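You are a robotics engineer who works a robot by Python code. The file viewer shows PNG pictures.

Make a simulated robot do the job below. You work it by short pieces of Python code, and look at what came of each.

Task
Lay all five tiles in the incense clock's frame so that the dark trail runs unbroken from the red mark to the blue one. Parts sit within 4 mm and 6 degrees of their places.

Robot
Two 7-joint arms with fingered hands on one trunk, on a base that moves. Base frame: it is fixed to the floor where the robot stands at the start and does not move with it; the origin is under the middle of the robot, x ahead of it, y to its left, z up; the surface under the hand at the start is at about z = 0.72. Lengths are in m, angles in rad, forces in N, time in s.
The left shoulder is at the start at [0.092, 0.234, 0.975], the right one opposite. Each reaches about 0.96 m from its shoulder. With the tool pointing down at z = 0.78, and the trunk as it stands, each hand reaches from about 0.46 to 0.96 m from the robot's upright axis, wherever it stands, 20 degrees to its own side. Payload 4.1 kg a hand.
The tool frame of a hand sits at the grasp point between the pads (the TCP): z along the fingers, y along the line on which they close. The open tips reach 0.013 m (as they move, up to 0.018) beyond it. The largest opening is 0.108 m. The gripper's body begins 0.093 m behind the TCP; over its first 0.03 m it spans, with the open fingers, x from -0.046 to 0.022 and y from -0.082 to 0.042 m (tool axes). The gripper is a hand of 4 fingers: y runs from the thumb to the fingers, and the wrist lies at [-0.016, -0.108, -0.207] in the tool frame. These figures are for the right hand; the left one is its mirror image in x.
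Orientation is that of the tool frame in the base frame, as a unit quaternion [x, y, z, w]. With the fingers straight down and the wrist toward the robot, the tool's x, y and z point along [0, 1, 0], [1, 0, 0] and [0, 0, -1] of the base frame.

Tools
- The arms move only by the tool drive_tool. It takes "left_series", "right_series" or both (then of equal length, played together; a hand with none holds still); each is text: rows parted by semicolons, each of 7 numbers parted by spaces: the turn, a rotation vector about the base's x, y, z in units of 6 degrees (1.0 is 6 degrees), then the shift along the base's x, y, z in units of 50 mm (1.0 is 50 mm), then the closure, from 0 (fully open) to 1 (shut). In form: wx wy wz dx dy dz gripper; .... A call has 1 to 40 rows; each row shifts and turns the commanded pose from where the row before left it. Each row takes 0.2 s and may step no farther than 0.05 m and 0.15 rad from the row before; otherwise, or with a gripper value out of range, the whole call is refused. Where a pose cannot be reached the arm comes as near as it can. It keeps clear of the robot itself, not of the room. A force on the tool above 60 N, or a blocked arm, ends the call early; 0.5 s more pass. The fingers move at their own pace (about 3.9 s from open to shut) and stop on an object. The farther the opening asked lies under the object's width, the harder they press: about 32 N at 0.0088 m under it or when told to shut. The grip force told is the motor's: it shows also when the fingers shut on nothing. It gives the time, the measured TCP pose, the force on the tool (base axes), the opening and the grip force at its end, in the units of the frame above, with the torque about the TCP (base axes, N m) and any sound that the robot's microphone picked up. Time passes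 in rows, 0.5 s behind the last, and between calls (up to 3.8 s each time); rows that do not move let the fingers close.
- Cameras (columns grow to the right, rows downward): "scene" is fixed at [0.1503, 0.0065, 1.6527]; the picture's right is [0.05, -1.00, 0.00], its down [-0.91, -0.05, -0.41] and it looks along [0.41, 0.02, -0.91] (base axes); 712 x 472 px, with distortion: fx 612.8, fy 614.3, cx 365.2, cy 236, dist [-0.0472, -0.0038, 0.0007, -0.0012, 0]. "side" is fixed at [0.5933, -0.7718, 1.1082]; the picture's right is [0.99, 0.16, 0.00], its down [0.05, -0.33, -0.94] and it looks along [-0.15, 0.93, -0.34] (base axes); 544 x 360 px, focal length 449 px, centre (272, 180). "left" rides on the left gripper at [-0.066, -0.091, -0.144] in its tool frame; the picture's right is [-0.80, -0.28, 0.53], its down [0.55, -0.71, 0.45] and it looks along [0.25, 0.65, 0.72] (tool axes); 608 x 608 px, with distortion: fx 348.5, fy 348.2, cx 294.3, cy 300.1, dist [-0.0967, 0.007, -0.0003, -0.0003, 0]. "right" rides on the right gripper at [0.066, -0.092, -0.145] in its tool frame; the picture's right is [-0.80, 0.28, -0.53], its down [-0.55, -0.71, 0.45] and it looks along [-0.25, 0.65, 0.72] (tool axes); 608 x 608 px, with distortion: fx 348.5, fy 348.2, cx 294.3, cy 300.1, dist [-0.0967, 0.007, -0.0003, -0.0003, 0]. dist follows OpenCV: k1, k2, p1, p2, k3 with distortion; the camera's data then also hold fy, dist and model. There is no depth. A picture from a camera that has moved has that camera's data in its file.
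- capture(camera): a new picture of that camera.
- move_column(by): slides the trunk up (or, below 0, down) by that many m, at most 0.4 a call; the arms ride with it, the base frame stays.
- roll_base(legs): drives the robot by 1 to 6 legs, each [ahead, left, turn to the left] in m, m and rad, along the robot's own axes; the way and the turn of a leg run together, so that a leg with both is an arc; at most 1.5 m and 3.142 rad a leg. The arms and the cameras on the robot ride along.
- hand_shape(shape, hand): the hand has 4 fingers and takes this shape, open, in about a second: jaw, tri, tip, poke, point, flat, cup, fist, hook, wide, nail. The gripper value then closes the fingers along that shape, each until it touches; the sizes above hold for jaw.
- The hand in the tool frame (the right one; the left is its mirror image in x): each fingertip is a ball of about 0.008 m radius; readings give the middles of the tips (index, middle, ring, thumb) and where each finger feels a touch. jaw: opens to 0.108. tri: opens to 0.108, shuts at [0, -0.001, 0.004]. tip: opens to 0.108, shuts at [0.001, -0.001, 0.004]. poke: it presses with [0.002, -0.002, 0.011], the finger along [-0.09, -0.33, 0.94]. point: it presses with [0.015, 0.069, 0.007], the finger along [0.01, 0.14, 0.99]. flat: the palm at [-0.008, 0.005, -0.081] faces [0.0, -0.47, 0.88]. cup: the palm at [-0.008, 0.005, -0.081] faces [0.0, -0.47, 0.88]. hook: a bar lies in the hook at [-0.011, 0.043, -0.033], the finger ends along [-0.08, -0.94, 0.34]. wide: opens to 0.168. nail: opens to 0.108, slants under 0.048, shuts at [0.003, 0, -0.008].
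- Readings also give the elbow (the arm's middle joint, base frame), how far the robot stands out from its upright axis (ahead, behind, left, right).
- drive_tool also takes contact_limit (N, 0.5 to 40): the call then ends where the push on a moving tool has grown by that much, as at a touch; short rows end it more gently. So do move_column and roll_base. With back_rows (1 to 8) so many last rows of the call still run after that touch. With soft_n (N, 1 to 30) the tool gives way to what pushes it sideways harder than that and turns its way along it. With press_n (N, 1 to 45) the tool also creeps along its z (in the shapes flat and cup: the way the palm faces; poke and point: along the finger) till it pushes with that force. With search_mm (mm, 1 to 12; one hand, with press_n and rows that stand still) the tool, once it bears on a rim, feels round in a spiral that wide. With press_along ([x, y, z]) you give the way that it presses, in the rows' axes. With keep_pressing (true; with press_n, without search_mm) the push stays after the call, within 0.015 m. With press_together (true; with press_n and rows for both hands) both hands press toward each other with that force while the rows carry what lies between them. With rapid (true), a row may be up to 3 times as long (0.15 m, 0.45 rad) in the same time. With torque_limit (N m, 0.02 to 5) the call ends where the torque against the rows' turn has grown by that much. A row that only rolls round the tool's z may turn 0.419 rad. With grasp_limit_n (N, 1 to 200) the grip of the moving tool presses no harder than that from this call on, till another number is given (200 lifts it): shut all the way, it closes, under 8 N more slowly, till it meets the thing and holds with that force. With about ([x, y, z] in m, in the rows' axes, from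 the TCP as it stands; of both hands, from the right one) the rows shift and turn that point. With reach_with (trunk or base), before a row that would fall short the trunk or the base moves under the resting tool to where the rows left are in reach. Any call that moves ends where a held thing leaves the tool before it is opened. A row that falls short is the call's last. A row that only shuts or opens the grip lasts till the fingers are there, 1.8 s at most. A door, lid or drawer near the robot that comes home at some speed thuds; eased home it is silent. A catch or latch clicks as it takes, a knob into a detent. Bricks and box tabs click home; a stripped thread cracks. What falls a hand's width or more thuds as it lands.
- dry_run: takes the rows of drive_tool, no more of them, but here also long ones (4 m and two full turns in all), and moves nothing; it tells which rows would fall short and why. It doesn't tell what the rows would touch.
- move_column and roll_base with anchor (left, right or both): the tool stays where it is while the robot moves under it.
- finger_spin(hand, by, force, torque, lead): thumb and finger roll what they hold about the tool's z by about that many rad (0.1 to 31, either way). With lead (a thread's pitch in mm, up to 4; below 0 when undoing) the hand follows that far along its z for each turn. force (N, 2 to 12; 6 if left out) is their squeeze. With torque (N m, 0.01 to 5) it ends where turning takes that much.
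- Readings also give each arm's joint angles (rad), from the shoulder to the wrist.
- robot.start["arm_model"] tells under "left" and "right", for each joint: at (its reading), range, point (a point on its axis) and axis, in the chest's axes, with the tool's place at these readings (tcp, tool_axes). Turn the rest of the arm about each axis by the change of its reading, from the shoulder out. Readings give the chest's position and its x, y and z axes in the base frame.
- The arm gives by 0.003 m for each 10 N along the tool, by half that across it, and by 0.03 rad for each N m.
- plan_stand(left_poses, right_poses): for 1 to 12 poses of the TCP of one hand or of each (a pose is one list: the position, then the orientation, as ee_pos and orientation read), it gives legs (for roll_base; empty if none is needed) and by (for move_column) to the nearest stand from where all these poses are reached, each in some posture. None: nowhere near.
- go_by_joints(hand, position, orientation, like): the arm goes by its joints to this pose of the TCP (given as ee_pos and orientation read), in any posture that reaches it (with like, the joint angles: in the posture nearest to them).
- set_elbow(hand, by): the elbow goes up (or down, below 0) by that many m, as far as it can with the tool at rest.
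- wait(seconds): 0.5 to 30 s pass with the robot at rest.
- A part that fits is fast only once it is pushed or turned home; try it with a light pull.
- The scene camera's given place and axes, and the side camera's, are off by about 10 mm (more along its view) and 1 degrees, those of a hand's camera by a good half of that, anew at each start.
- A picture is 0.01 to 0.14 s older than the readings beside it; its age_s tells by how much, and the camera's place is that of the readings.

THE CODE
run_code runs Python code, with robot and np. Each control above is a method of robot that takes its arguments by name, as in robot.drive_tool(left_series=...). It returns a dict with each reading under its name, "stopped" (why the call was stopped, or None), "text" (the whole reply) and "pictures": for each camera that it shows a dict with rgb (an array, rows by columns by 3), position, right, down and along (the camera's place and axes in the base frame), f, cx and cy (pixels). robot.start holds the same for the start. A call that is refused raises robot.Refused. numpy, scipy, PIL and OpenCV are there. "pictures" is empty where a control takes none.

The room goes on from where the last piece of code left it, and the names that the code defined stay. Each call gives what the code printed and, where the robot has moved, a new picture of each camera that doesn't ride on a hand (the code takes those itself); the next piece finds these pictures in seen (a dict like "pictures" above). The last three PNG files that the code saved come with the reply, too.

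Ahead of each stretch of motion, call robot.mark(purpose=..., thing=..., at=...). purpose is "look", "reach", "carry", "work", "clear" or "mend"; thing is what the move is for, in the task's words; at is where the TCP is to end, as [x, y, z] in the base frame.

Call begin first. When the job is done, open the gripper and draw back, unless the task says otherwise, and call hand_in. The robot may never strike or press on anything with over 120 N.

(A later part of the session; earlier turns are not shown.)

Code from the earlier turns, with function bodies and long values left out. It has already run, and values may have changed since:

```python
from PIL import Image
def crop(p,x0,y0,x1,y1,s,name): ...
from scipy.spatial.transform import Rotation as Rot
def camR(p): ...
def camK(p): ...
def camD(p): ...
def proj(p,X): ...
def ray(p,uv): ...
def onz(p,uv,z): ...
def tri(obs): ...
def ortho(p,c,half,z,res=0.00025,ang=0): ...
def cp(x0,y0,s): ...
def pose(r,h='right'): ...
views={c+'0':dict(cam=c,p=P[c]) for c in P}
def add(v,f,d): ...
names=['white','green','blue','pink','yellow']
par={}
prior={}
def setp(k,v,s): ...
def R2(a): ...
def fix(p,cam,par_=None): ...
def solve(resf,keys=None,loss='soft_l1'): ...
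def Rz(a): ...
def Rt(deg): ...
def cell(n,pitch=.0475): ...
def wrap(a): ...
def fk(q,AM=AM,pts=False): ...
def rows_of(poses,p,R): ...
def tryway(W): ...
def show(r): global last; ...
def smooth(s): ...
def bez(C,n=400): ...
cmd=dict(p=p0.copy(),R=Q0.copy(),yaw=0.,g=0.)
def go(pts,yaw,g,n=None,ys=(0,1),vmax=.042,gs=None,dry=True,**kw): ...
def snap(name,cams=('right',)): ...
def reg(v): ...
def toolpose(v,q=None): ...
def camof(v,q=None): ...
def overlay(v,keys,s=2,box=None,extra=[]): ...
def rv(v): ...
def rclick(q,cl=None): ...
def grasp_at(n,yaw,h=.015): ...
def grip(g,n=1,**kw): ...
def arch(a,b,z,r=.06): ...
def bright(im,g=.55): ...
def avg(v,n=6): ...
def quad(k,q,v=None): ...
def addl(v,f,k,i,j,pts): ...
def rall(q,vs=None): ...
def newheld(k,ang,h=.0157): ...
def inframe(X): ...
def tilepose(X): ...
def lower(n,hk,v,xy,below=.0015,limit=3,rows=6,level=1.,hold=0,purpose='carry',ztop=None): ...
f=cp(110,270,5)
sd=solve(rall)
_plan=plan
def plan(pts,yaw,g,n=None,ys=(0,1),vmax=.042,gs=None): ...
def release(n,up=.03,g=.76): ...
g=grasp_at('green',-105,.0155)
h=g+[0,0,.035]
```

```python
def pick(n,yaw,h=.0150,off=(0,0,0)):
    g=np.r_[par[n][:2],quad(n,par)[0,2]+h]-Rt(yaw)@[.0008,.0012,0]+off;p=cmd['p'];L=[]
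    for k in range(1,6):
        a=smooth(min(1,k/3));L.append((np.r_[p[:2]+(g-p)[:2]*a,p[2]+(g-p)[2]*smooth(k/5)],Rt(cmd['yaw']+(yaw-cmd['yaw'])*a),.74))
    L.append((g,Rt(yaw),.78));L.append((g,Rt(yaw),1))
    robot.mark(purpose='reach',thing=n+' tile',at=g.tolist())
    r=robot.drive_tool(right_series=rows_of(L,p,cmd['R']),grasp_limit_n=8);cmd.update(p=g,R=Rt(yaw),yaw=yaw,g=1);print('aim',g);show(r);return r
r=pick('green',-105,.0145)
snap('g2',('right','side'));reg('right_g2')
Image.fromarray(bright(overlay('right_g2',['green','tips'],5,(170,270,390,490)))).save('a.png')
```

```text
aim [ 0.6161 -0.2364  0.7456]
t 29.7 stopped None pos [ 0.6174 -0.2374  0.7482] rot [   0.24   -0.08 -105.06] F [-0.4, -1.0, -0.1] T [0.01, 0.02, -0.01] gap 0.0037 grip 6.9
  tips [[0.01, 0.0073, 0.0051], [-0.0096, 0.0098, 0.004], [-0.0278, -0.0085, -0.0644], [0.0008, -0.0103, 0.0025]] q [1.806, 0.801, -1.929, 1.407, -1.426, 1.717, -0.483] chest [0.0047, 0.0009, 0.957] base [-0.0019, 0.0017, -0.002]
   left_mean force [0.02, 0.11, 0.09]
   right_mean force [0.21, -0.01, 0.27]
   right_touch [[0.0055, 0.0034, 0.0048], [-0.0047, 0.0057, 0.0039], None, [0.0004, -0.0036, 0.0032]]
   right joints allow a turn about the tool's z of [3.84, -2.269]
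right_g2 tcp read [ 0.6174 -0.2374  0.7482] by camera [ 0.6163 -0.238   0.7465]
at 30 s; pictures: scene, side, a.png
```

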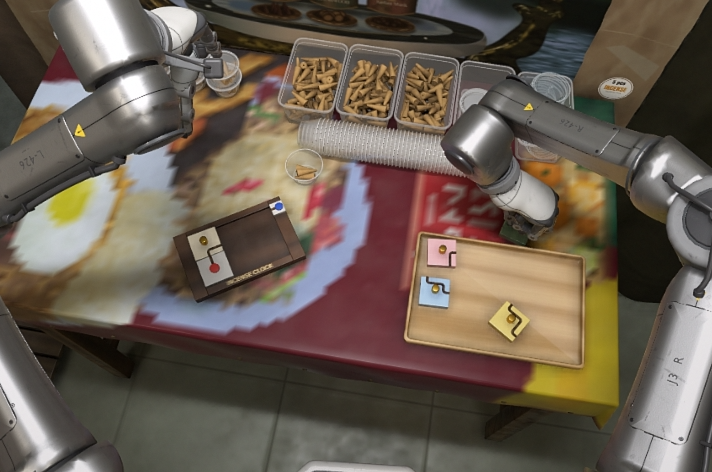

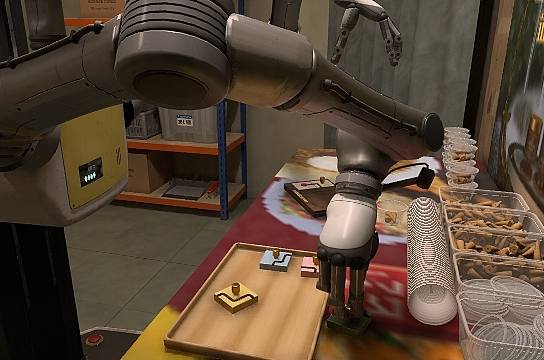

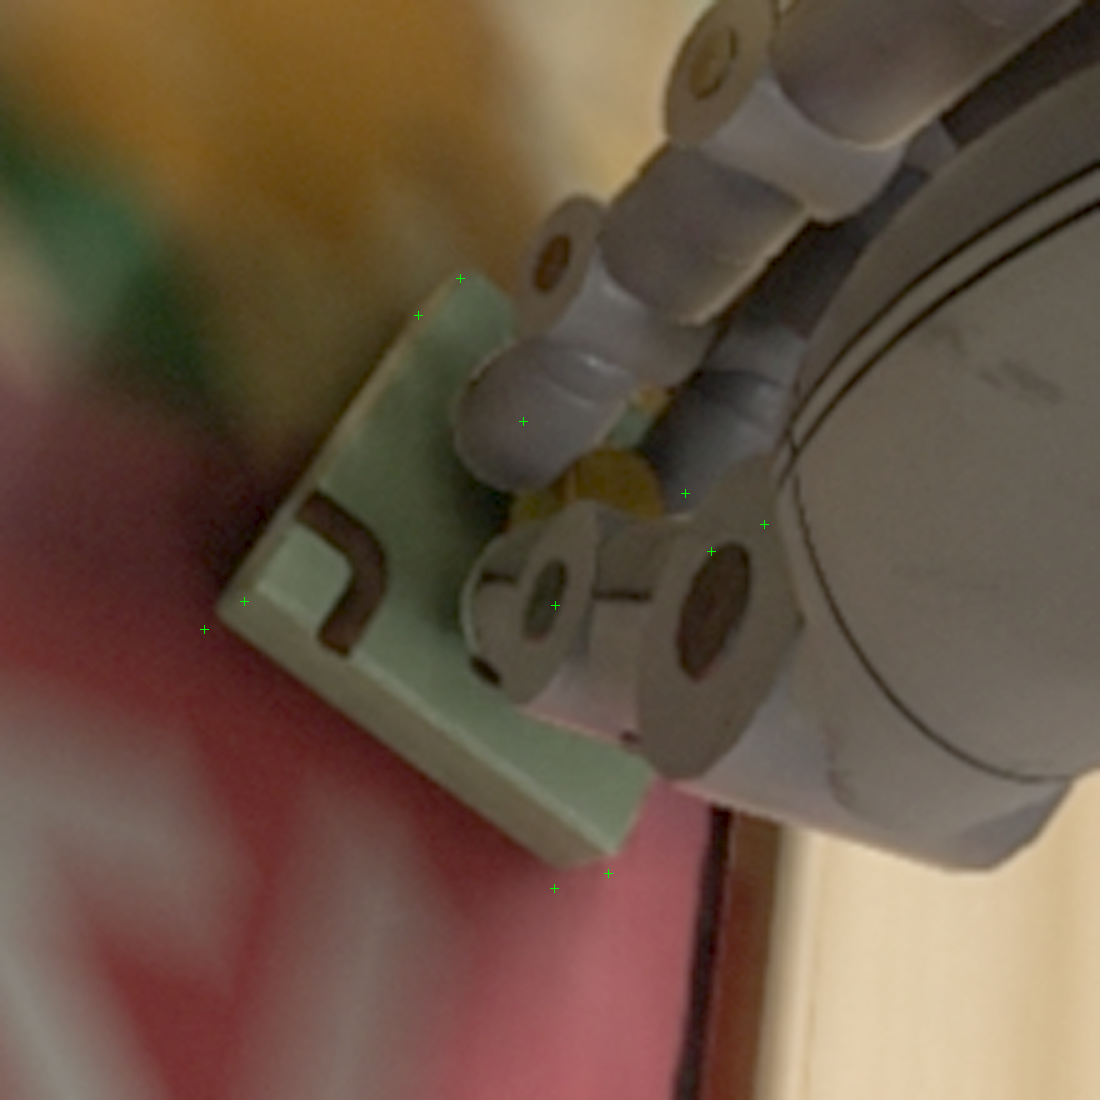

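```python
setp('zlaid',.7425,.002)
setp('laidwhite',cell('white'),[.01,.01,.2])
f=cp(110,270,4)
add('right_w8',f,dict(laidwhite=[None,(645,314),(379,338),(443,674)],outer=[None,(200,286),(374,1226),(1222,769)],inner=[None,(360,351),(508,1057),(1142,746)],start=[None,(448,683),(531,1053),(804,923)]))
sd=solve(lambda q:rall(q,['right_w8']),['laidwhite','v_right_w8']);print(inframe(quad('laidwhite',par))[:4].round(1))
def carry(n,tag,xy,dyaw=0,z=.774,nrows=22,ys=(.12,.92)):
    f=par['frame'];d=np.degrees(wrap(cell(n)[2]-par[n][2]))
    if n=='pink' and d<0: d+=360
    yaw=cmd['yaw']+d+dyaw
    b=np.r_[f[:2]+R2(f[2])@np.array(xy)/1000,z]-Rt(yaw)@[.0008,.0014,0]
    robot.mark(purpose='carry',thing=n+' tile',at=[float(b[0]),float(b[1]),.758])
    r=go(arch(cmd['p'],b,.805),yaw,1,n=nrows,ys=ys)
    snap(tag,('right','side','scene','left'));reg('right_'+tag);avg('right_'+tag,4)
    newheld('held'+tag,cell(n)[2]-np.radians(yaw));prior['held'+tag][0][1]=par['held'+tag][1]=.0014
    return r
def look(tag,keys,hk):
    Image.fromarray(bright(overlay('right_'+tag,keys+[hk],4,(70,230,420,560)))).save('a.png')
    X=[quad(hk,par,'right_'+tag)]
    Image.fromarray(bright(overlay('side_'+tag,[],10,(270,150,380,225),X))).save('b.png')
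    Image.fromarray(np.hstack([bright(overlay('scene_'+tag,[],6,(170,185,310,305),X)),bright(overlay('left_'+tag,[],3,(370,368,590,608),X))])).save('c.png')
carry('green','g3',(1.5,22.5),dyaw=-.7)
look('g3',['start','inner','outer','laidwhite'],'heldg3')
```

```text
[[-25.3   0.8 742.5]
 [-24.7  47.3 742.5]
 [-71.1  47.8 742.5]
 [-71.7   1.4 742.5]]
27 rows; aim [0.5675 0.2306 0.774 ] 35.32198410084702
t 35.7 stopped None pos [0.568  0.2312 0.7762] rot [-0.31  0.35 35.07] F [-1.0, 1.2, -0.9] T [0.0, 0.01, 0.0] gap 0.0037 grip 8.7
  tips [[0.0089, 0.0068, 0.0044], [-0.0096, 0.0098, 0.004], [-0.0267, -0.0043, -0.0706], [0.0008, -0.0092, 0.0028]] q [1.88, 0.284, -1.56, 1.374, -1.777, 0.932, -2.115] chest [0.0048, 0.0014, 0.9555] base [-0.0019, 0.0017, -0.002]
   right_touch [[0.005, 0.0041, 0.004], [-0.0052, 0.0061, 0.004], None, [0.0, -0.0033, 0.0032]]
   right joints allow a turn about the tool's z of [0.873, -0.524]
right_g3 tcp read [0.568  0.2312 0.7762] by camera [0.5688 0.2313 0.7755]
at 36 s; pictures: scene, side, a.png, b.png, c.png
```

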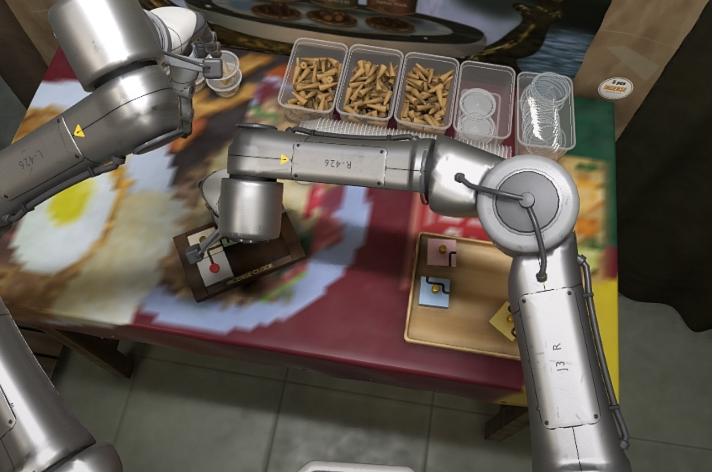

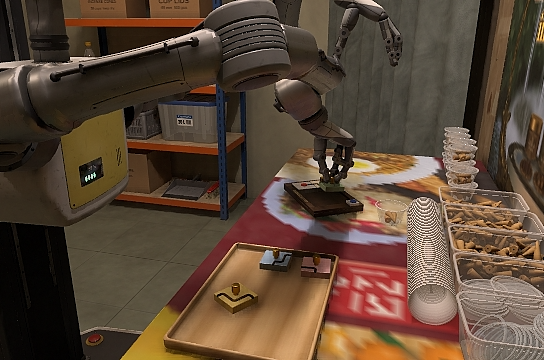

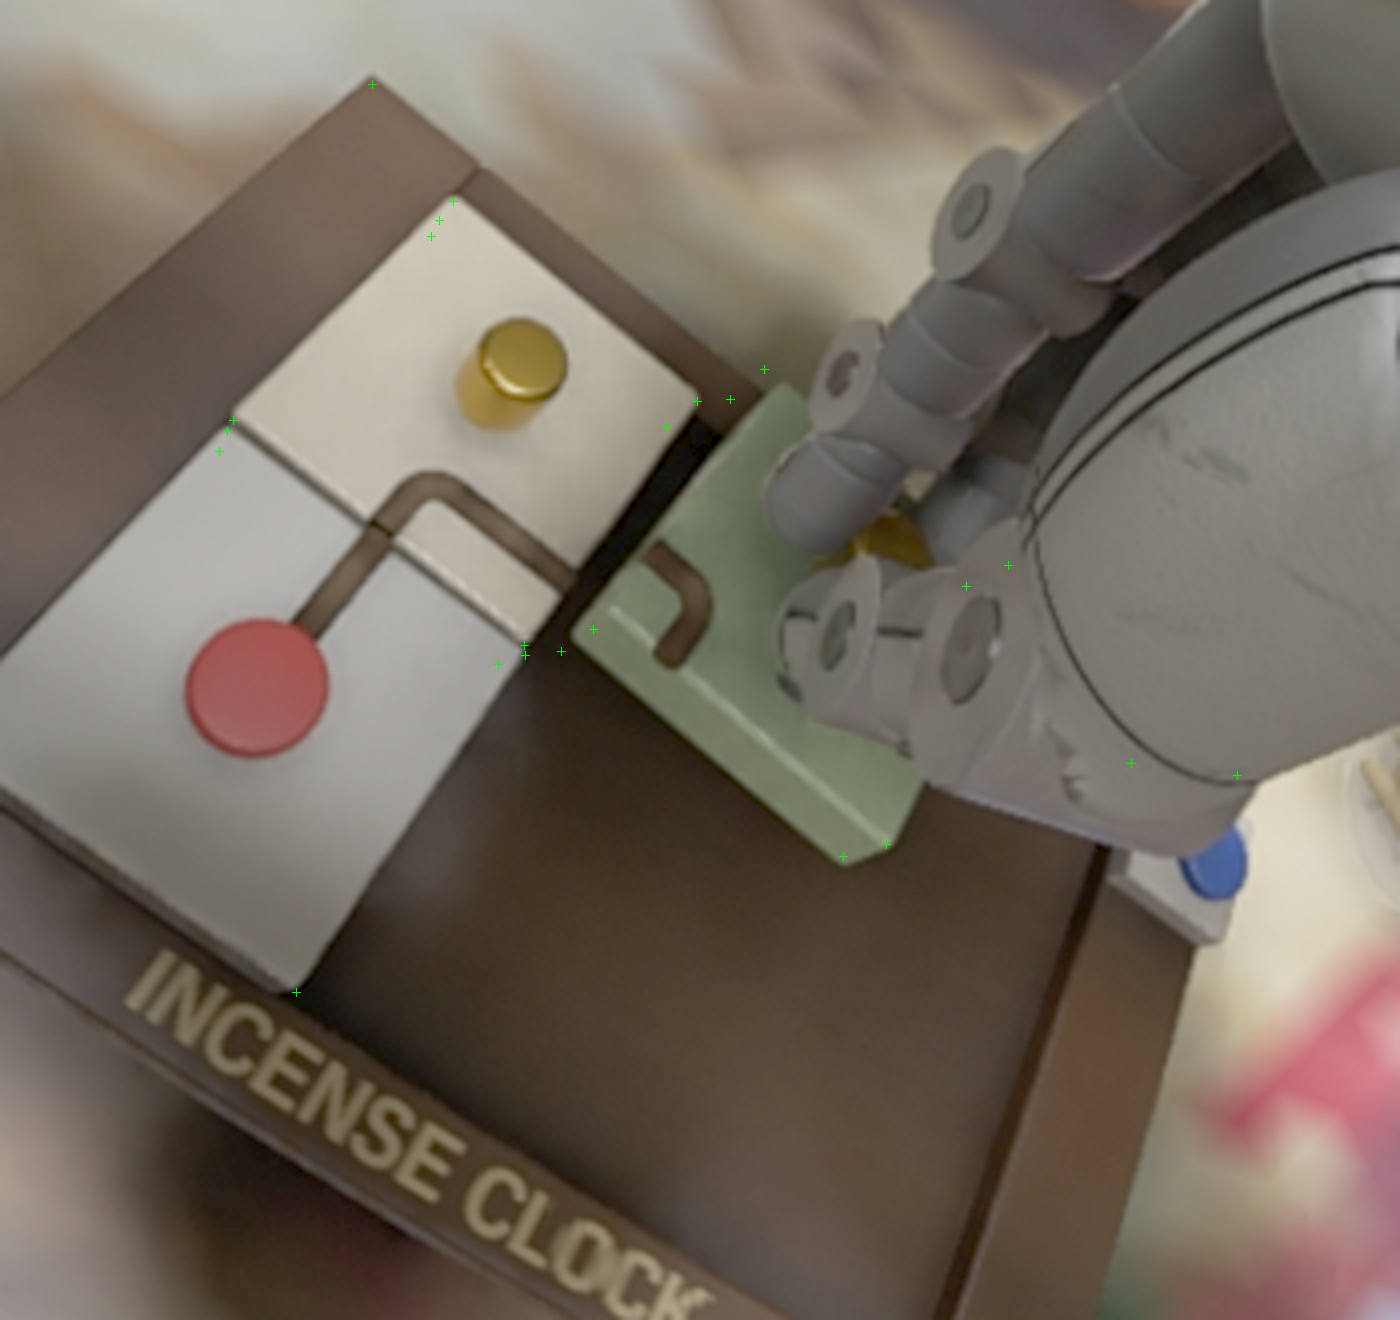

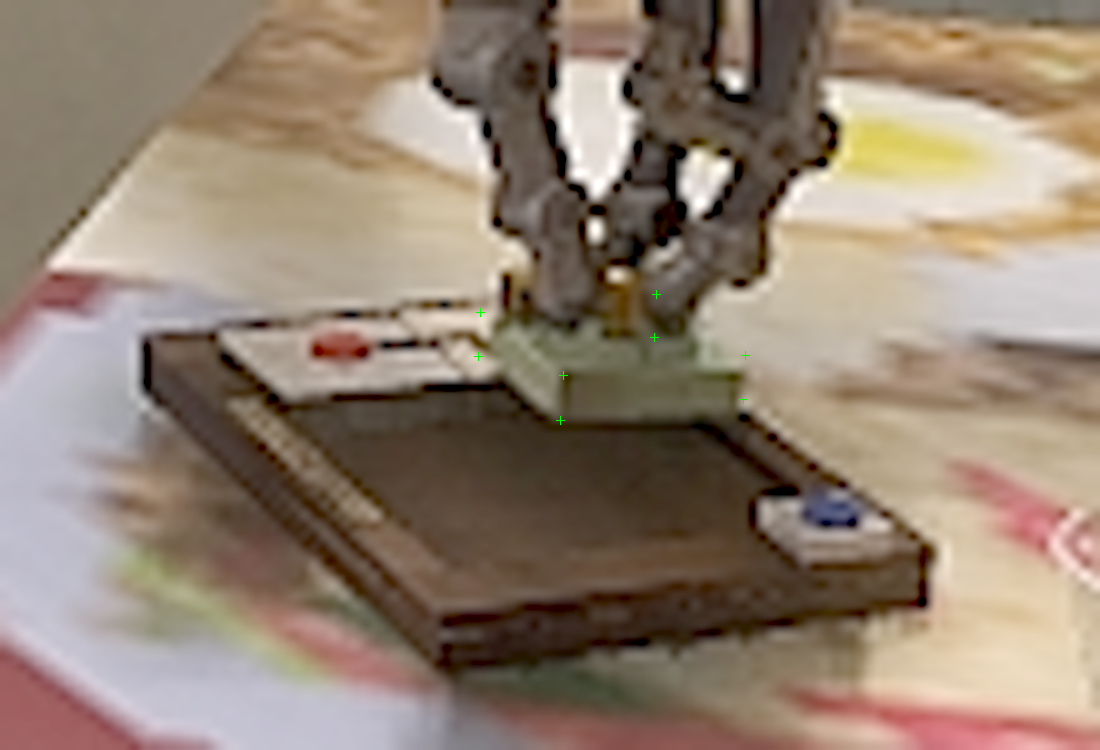

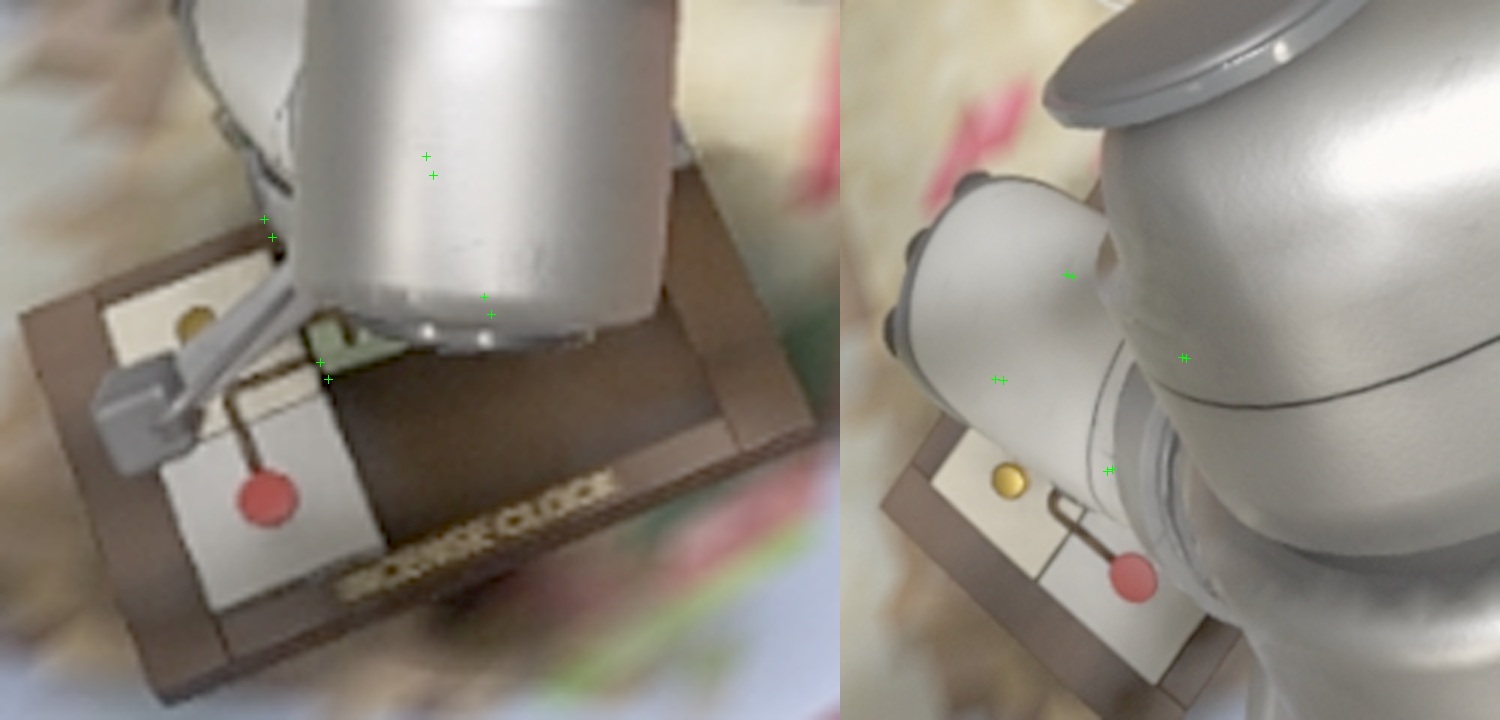

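```python
fa=cp(70,230,4);fb=cp(270,150,10)
prior['heldg3'][1][4:]=.05
add('right_g3',fa,dict(heldg3=[(606,606),(891,849),None,(779,380),(569,636),(845,867)],laidwhite=[(526,643),(700,398),(454,194),(233,414)],start=[(525,653),(226,426),None,(296,992)],outer=[None,(372,74)]))
addl('right_g3',fa,'heldg3',1,2,[(923,785)]);addl('right_g3',fa,'inner',0,3,[(958,1310),(1108,860)]);addl('right_g3',fa,'outer',0,3,[(1100,1300),(1194,960)]);addl('right_g3',fa,'outer',0,1,[(755,386)]);addl('right_g3',fa,'outer',1,2,[(10,390)])
add('side_g3',fb,dict(heldg3=[None,(563,374),(742,372),None,None,(563,422),(741,414)]))
sd=solve(rall)
for k in ['heldg3','ts','th','inner','start','dzs','zf','zlaid','frame','cam_right','v_right_g3']: print(k,par[k],sd[k])
print(inframe(quad('heldg3',par,'right_g3')).round(1),inframe(toolpose('right_g3')[0]));print(inframe(quad('laidwhite',par))[:4].round(1))
print((rall(par,['right_g3'])*.4).round(1),(rall(par,['side_g3'])*.4).round(1))
look('g3',['start','inner','outer','laidwhite'],'heldg3')
```

```text
heldg3 [-0.0003  0.0014  0.0152  1.3699  0.0001  0.089 ] [0.0004 0.0004 0.0005 0.0065 0.0122 0.0093]
ts [0.0465] [0.0001]
th [0.0109] [0.0002]
inner [0.143 0.096] [0.0004 0.0003]
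start [-0.0478 -0.0237  0.0468] [0.0002 0.0001 0.0001]
dzs [0.0061] [0.0003]
zf [0.7366] [0.0006]
zlaid [0.7428] [0.0006]
frame [ 0.5475  0.223  -1.0776] [0.0005 0.0005 0.002 ]
cam_right [ 0.0029  0.0008  0.0071  0.0033 -0.0013 -0.0008] [0.0005 0.0005 0.0006 0.0019 0.0018 0.0017]
v_right_g3 [ 0.0004 -0.     -0.0018 -0.0003 -0.0014  0.0006] [0.0005 0.0005 0.0005 0.0023 0.0026 0.0019]
[[-22.1   2.8 760.5]
 [ 24.2  -0.9 761.6]
 [ 28.   45.3 757.4]
 [-18.4  48.9 756.3]
 [-21.9   1.8 749.7]
 [ 24.4  -1.9 750.8]
 [ 28.2  44.3 746.5]
 [-18.2  47.9 745.5]] [[  2.7754  22.6058 774.1611]]
[[-25.2   0.6 742.8]
 [-24.5  47.1 742.8]
 [-71.   47.8 742.8]
 [-71.7   1.3 742.8]]
[-0.2  0.3  0.  -0.4  0.3 -0.2  0.2  0.3 -0.1  0.   0.  -0.   0.2 -0.2  0.1  0.1 -0.3 -0.   0.4 -0.2 -0.1 -0.2 -0.2  0.2 -0.   0.3  0.4 -0.3 -0.3 -0.   0.2
  0.   0.5] [-0.4 -0.2  0.4  0.1 -1.  -0.5 -0.1  0.4]
at 36 s; pictures: a.png, b.png, c.png
```

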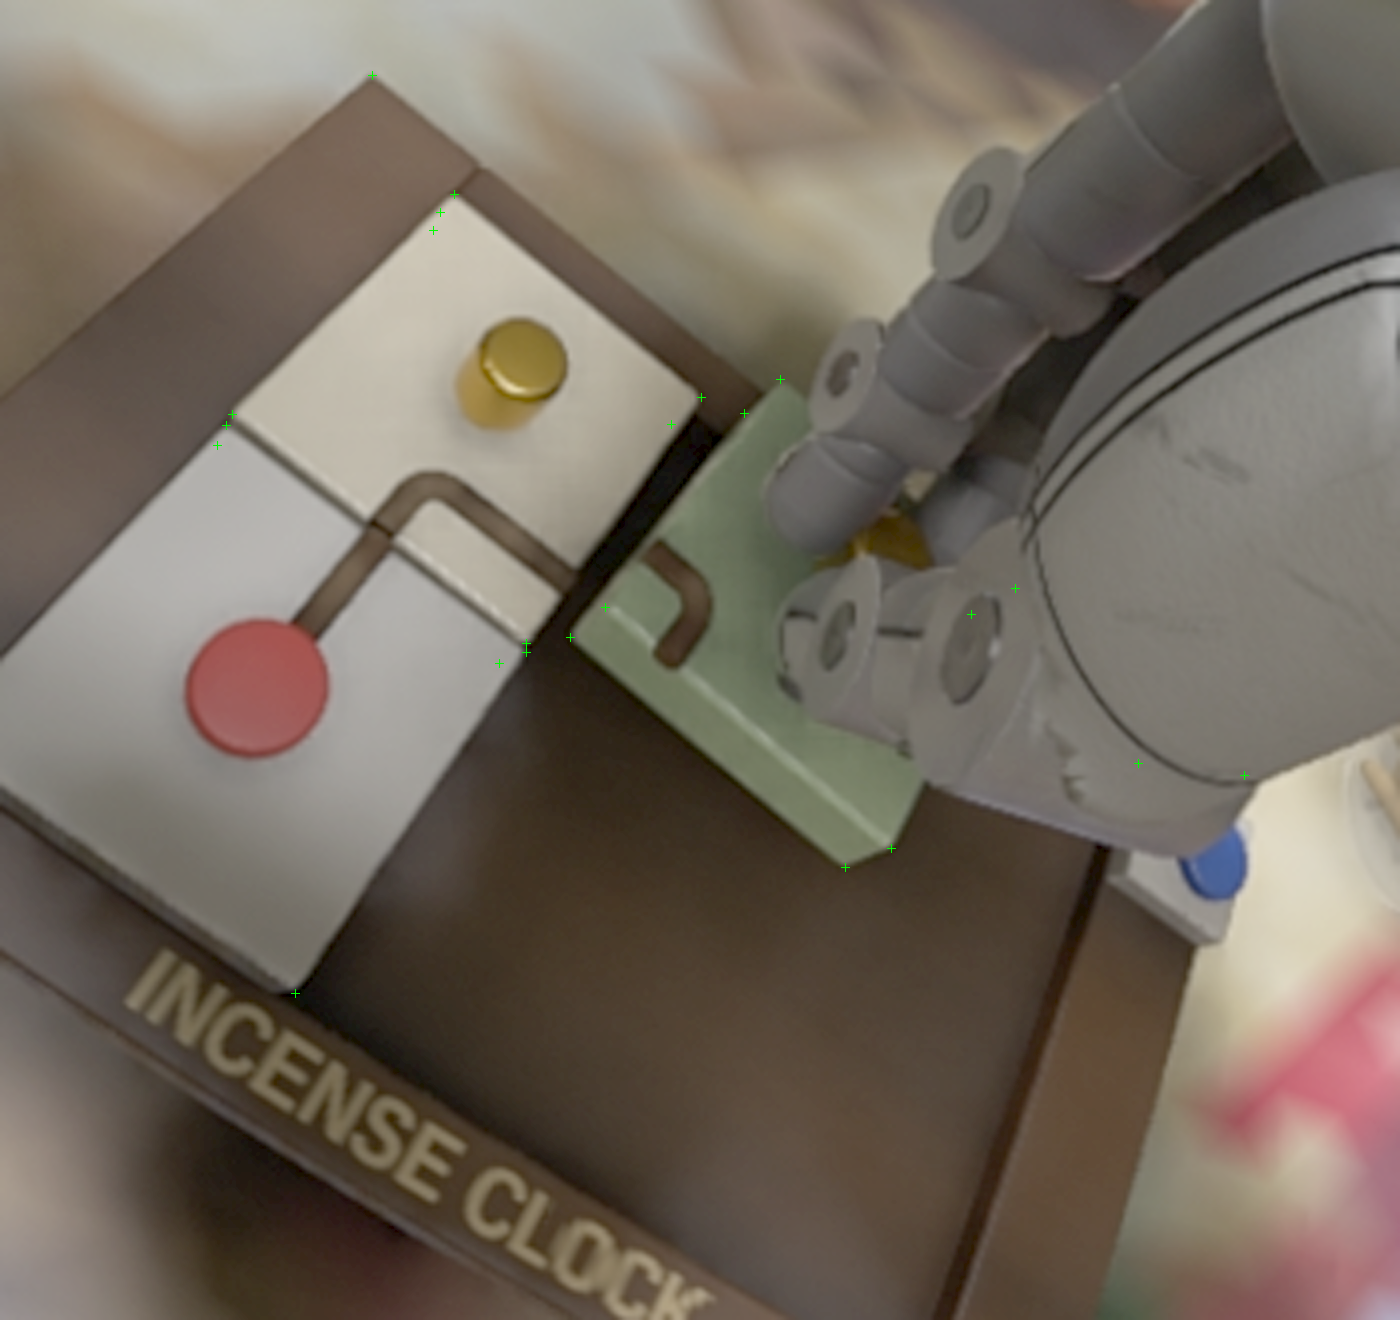

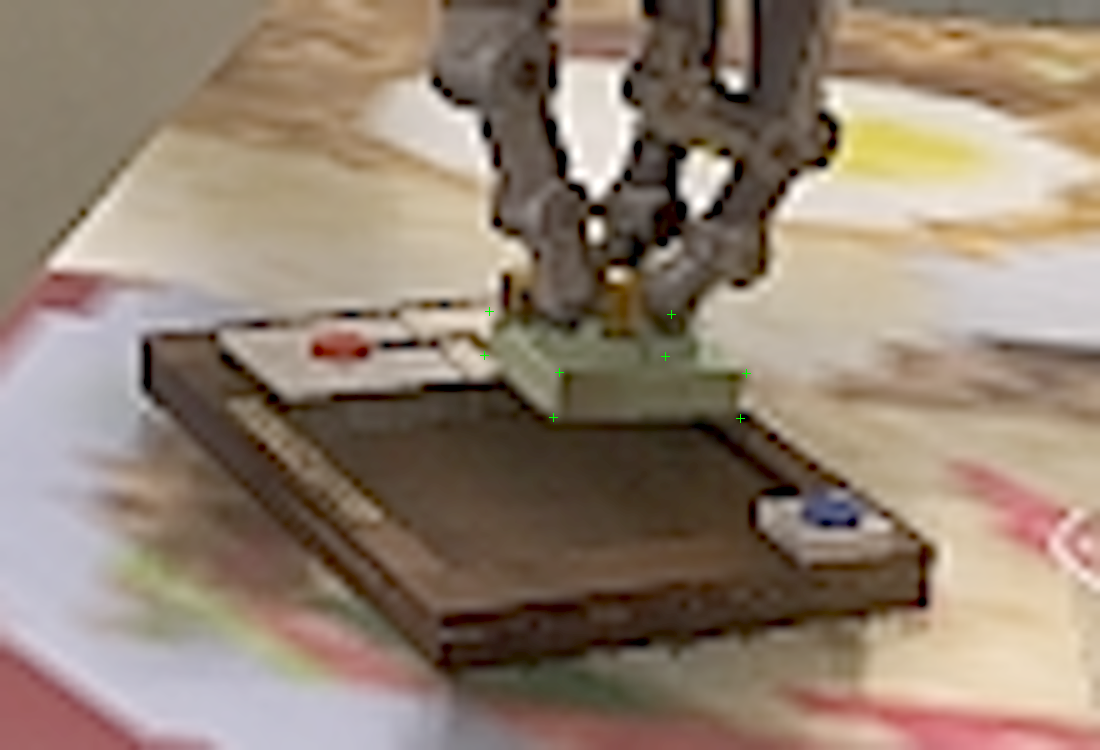

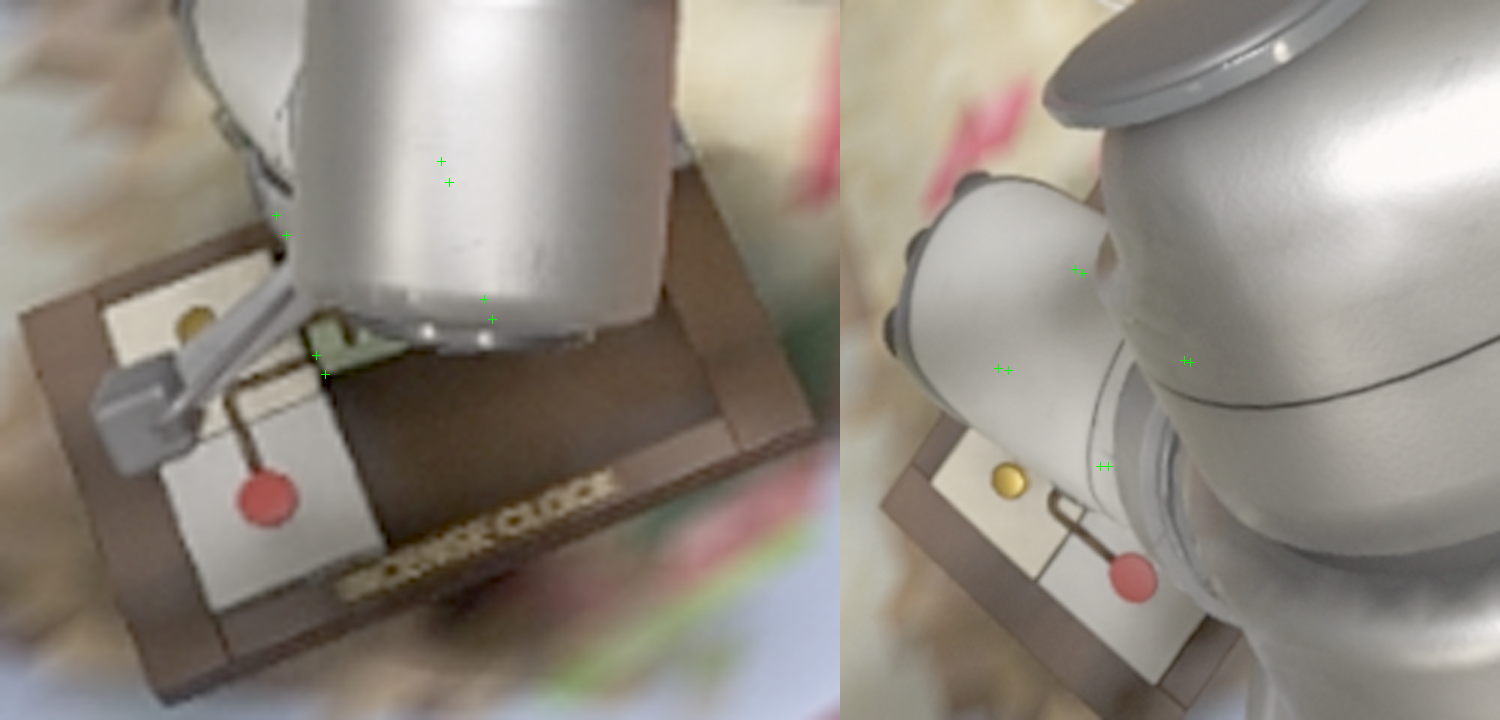

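```python
def again(tag,prev,cams=('right','side','scene','left')):
    snap(tag,cams);reg('right_'+tag);avg('right_'+tag,4)
    setp('held'+tag,par['held'+prev],[.001,.001,.0007,.1,.04,.04])
r=lower('green','heldg3','right_g3',(1.3,22.3),level=.8,rows=5,limit=4,ztop=.7445)
again('g4','g3');look('g4',['start','inner','outer','laidwhite'],'heldg4')
```

```text
shift [ -3.0117  -0.1697 -14.5815] turn [ 2.7761 -3.2933  4.598 ]
aim [0.5645 0.2305 0.7594]
t 37.2 stopped None pos [0.5652 0.232  0.7615] rot [ 0.32 -4.16 39.37] F [-0.5, -0.5, -0.6] T [0.0, 0.04, 0.0] gap 0.003 grip 8.5
  tips [[0.0089, 0.0068, 0.0044], [-0.0096, 0.0098, 0.004], [-0.0267, -0.0043, -0.0706], [0.0008, -0.0092, 0.0028]] q [1.855, 0.311, -1.576, 1.454, -1.899, 0.841, -2.061] chest [0.0048, 0.0014, 0.9555] base [-0.0019, 0.0017, -0.002]
   right_touch [[0.0043, 0.0035, 0.0037], [-0.0052, 0.0049, 0.0037], None, [-0.0008, -0.0041, 0.0026]]
   right joints allow a turn about the tool's z of [1.222, -0.524]
right_g4 tcp read [0.5652 0.232  0.7615] by camera [0.5655 0.2297 0.7609]
at 37 s; pictures: scene, side, a.png, b.png, c.png
```

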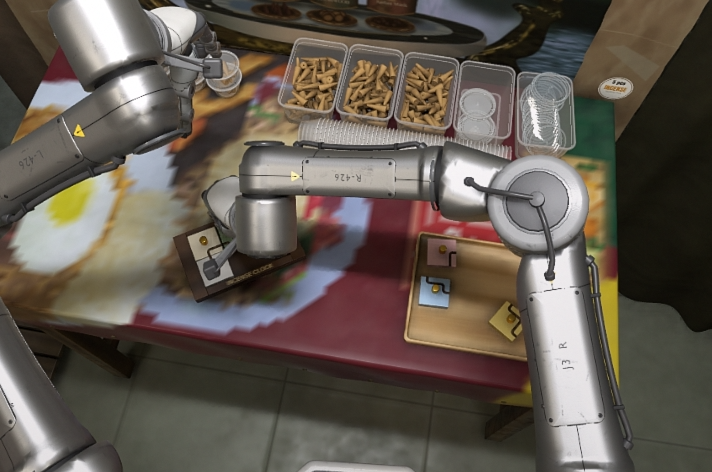

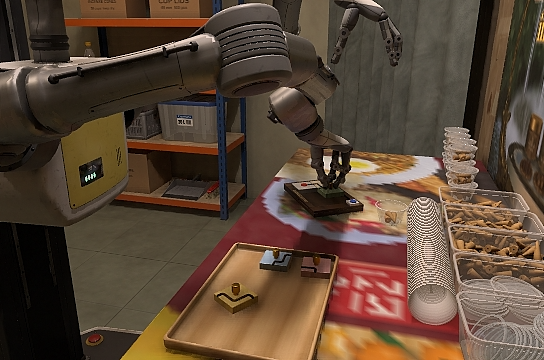

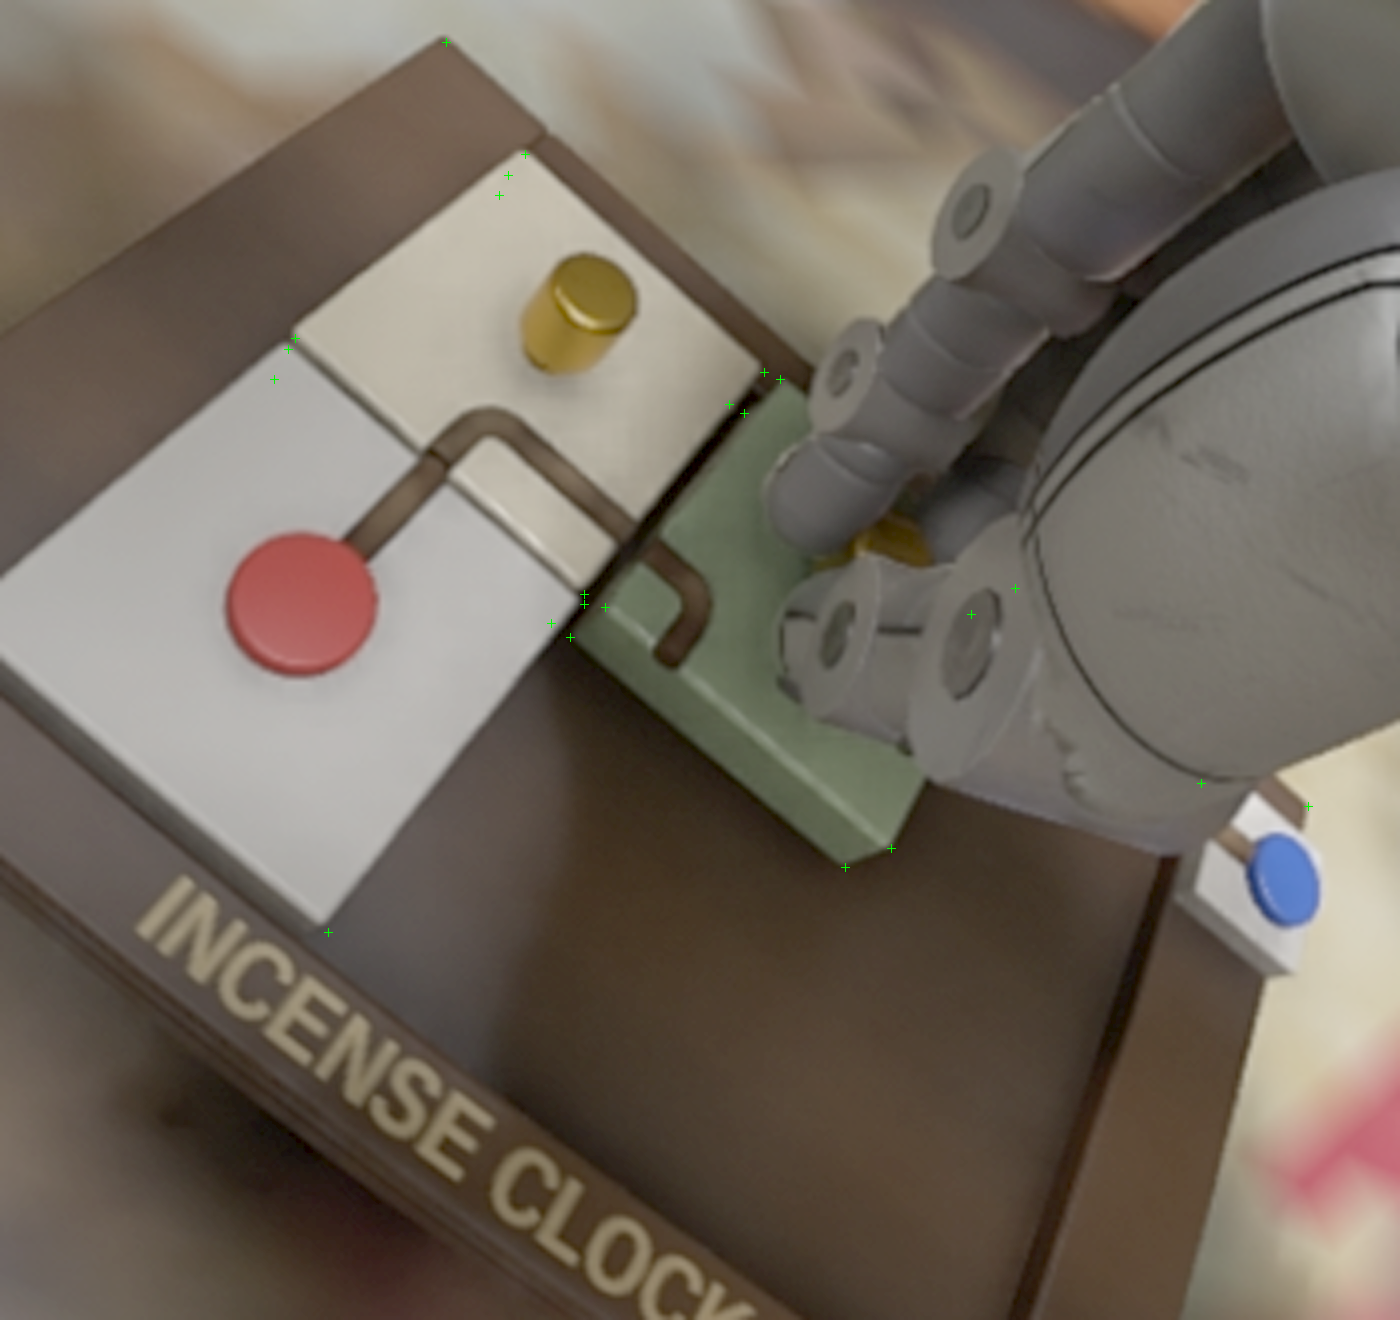

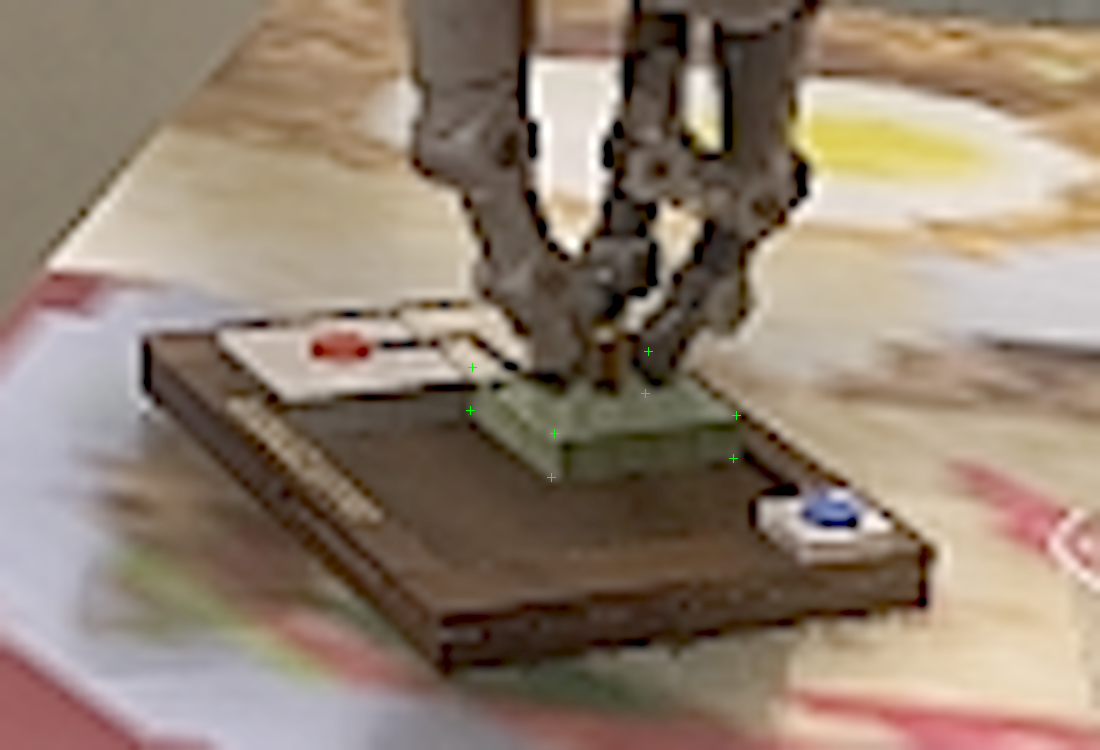

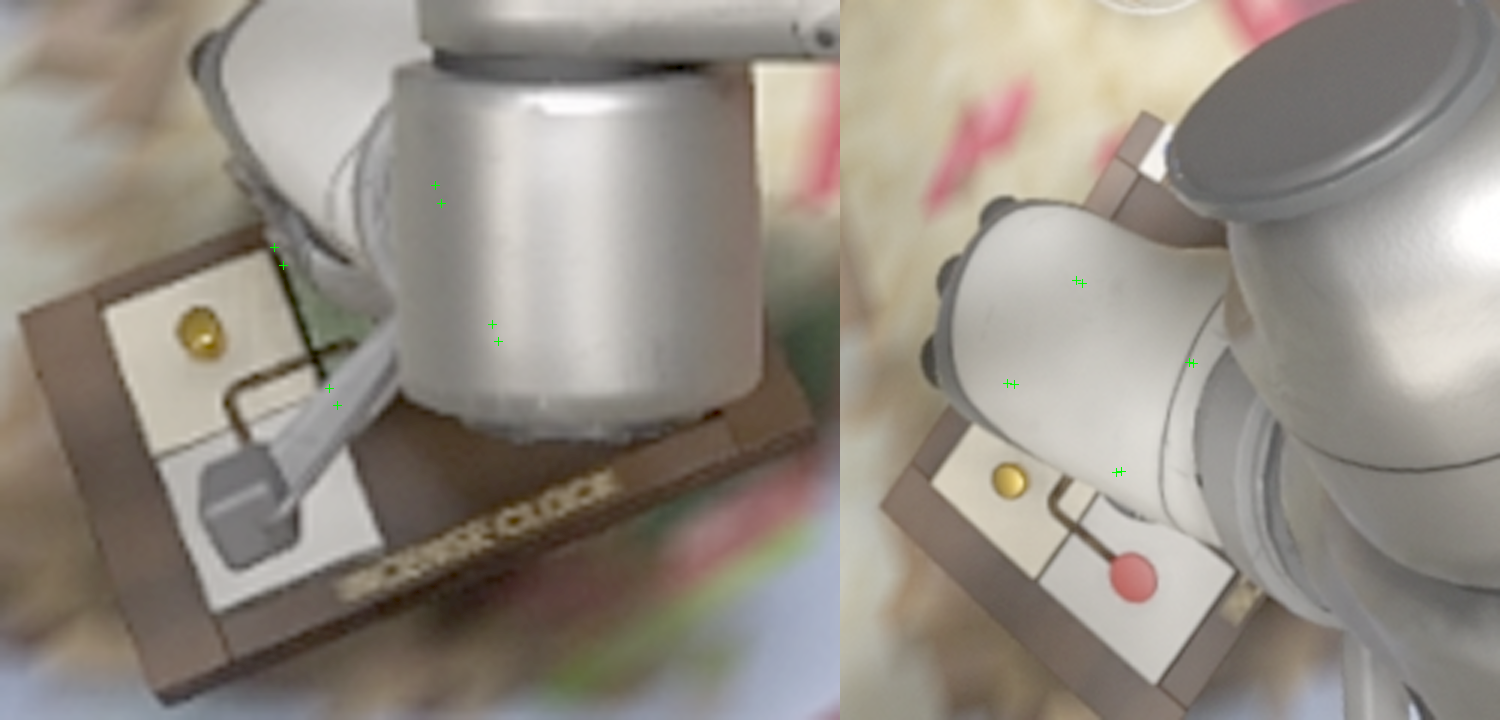

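```python
add('right_g4',fa,dict(heldg3=[(605,605),(891,849),None,(780,379),None,(845,867)],laidwhite=[(581,590),(764,368),(522,148),(293,332)],start=[(581,601),(286,343),None,(322,926)],outer=[(1310,806),(443,36)]))
addl('right_g4',fa,'inner',0,3,[(1032,1310),(1176,865)]);addl('right_g4',fa,'outer',1,2,[(10,326)])
add('side_g4',fb,dict(heldg3=[None,(559,438),(738,417),None,None,(559,481),(738,459)]))
sd=solve(lambda q:rall(q,['right_g3','side_g3','right_g4','side_g4']),['heldg3','v_right_g3','v_right_g4'])
X=inframe(quad('heldg3',par,'right_g4'));print(X.round(1),X.mean(0))
assert np.abs(X.mean(0)[:2]-[1.3,22.3]).max()<1.5
r=lower('green','heldg3','right_g4',(-.6,24.1),level=0,rows=4,limit=4,below=.001)
again('g5','g3');look('g5',['start','inner','outer','laidwhite'],'heldg5')
```

```text
[[-21.9  -0.7 745.7]
 [ 24.7  -0.8 745.7]
 [ 24.8  45.7 745. ]
 [-21.7  45.9 744.9]
 [-21.9  -0.8 734.8]
 [ 24.7  -1.  734.9]
 [ 24.9  45.5 734.1]
 [-21.7  45.7 734.1]] [  1.4944  22.4252 739.8869]
shift [ 0.4833  2.6262 -3.6099] turn [ 0.     -0.      0.2222]
aim [0.565  0.2331 0.7558]
t 38.5 stopped None pos [0.5651 0.2336 0.7581] rot [ 0.35 -4.01 40.04] F [0.5, 0.0, 0.1] T [0.01, 0.05, -0.01] gap 0.0024 grip 7.9
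  tips [[0.0089, 0.0068, 0.0044], [-0.0096, 0.0098, 0.004], [-0.0267, -0.0043, -0.0706], [0.0008, -0.0092, 0.0028]] q [1.85, 0.305, -1.576, 1.445, -1.895, 0.836, -2.075] chest [0.0047, 0.0013, 0.9555] base [-0.0019, 0.0017, -0.002]
   right_touch [[0.0051, 0.0043, 0.0041], [-0.0055, 0.0065, 0.0038], None, [-0.0004, -0.0045, 0.0033]]
   right joints allow a turn about the tool's z of [1.222, -0.349]
right_g5 tcp read [0.5651 0.2336 0.7581] by camera [0.5665 0.2326 0.7584]
at 39 s; pictures: scene, side, a.png, b.png, c.png
```

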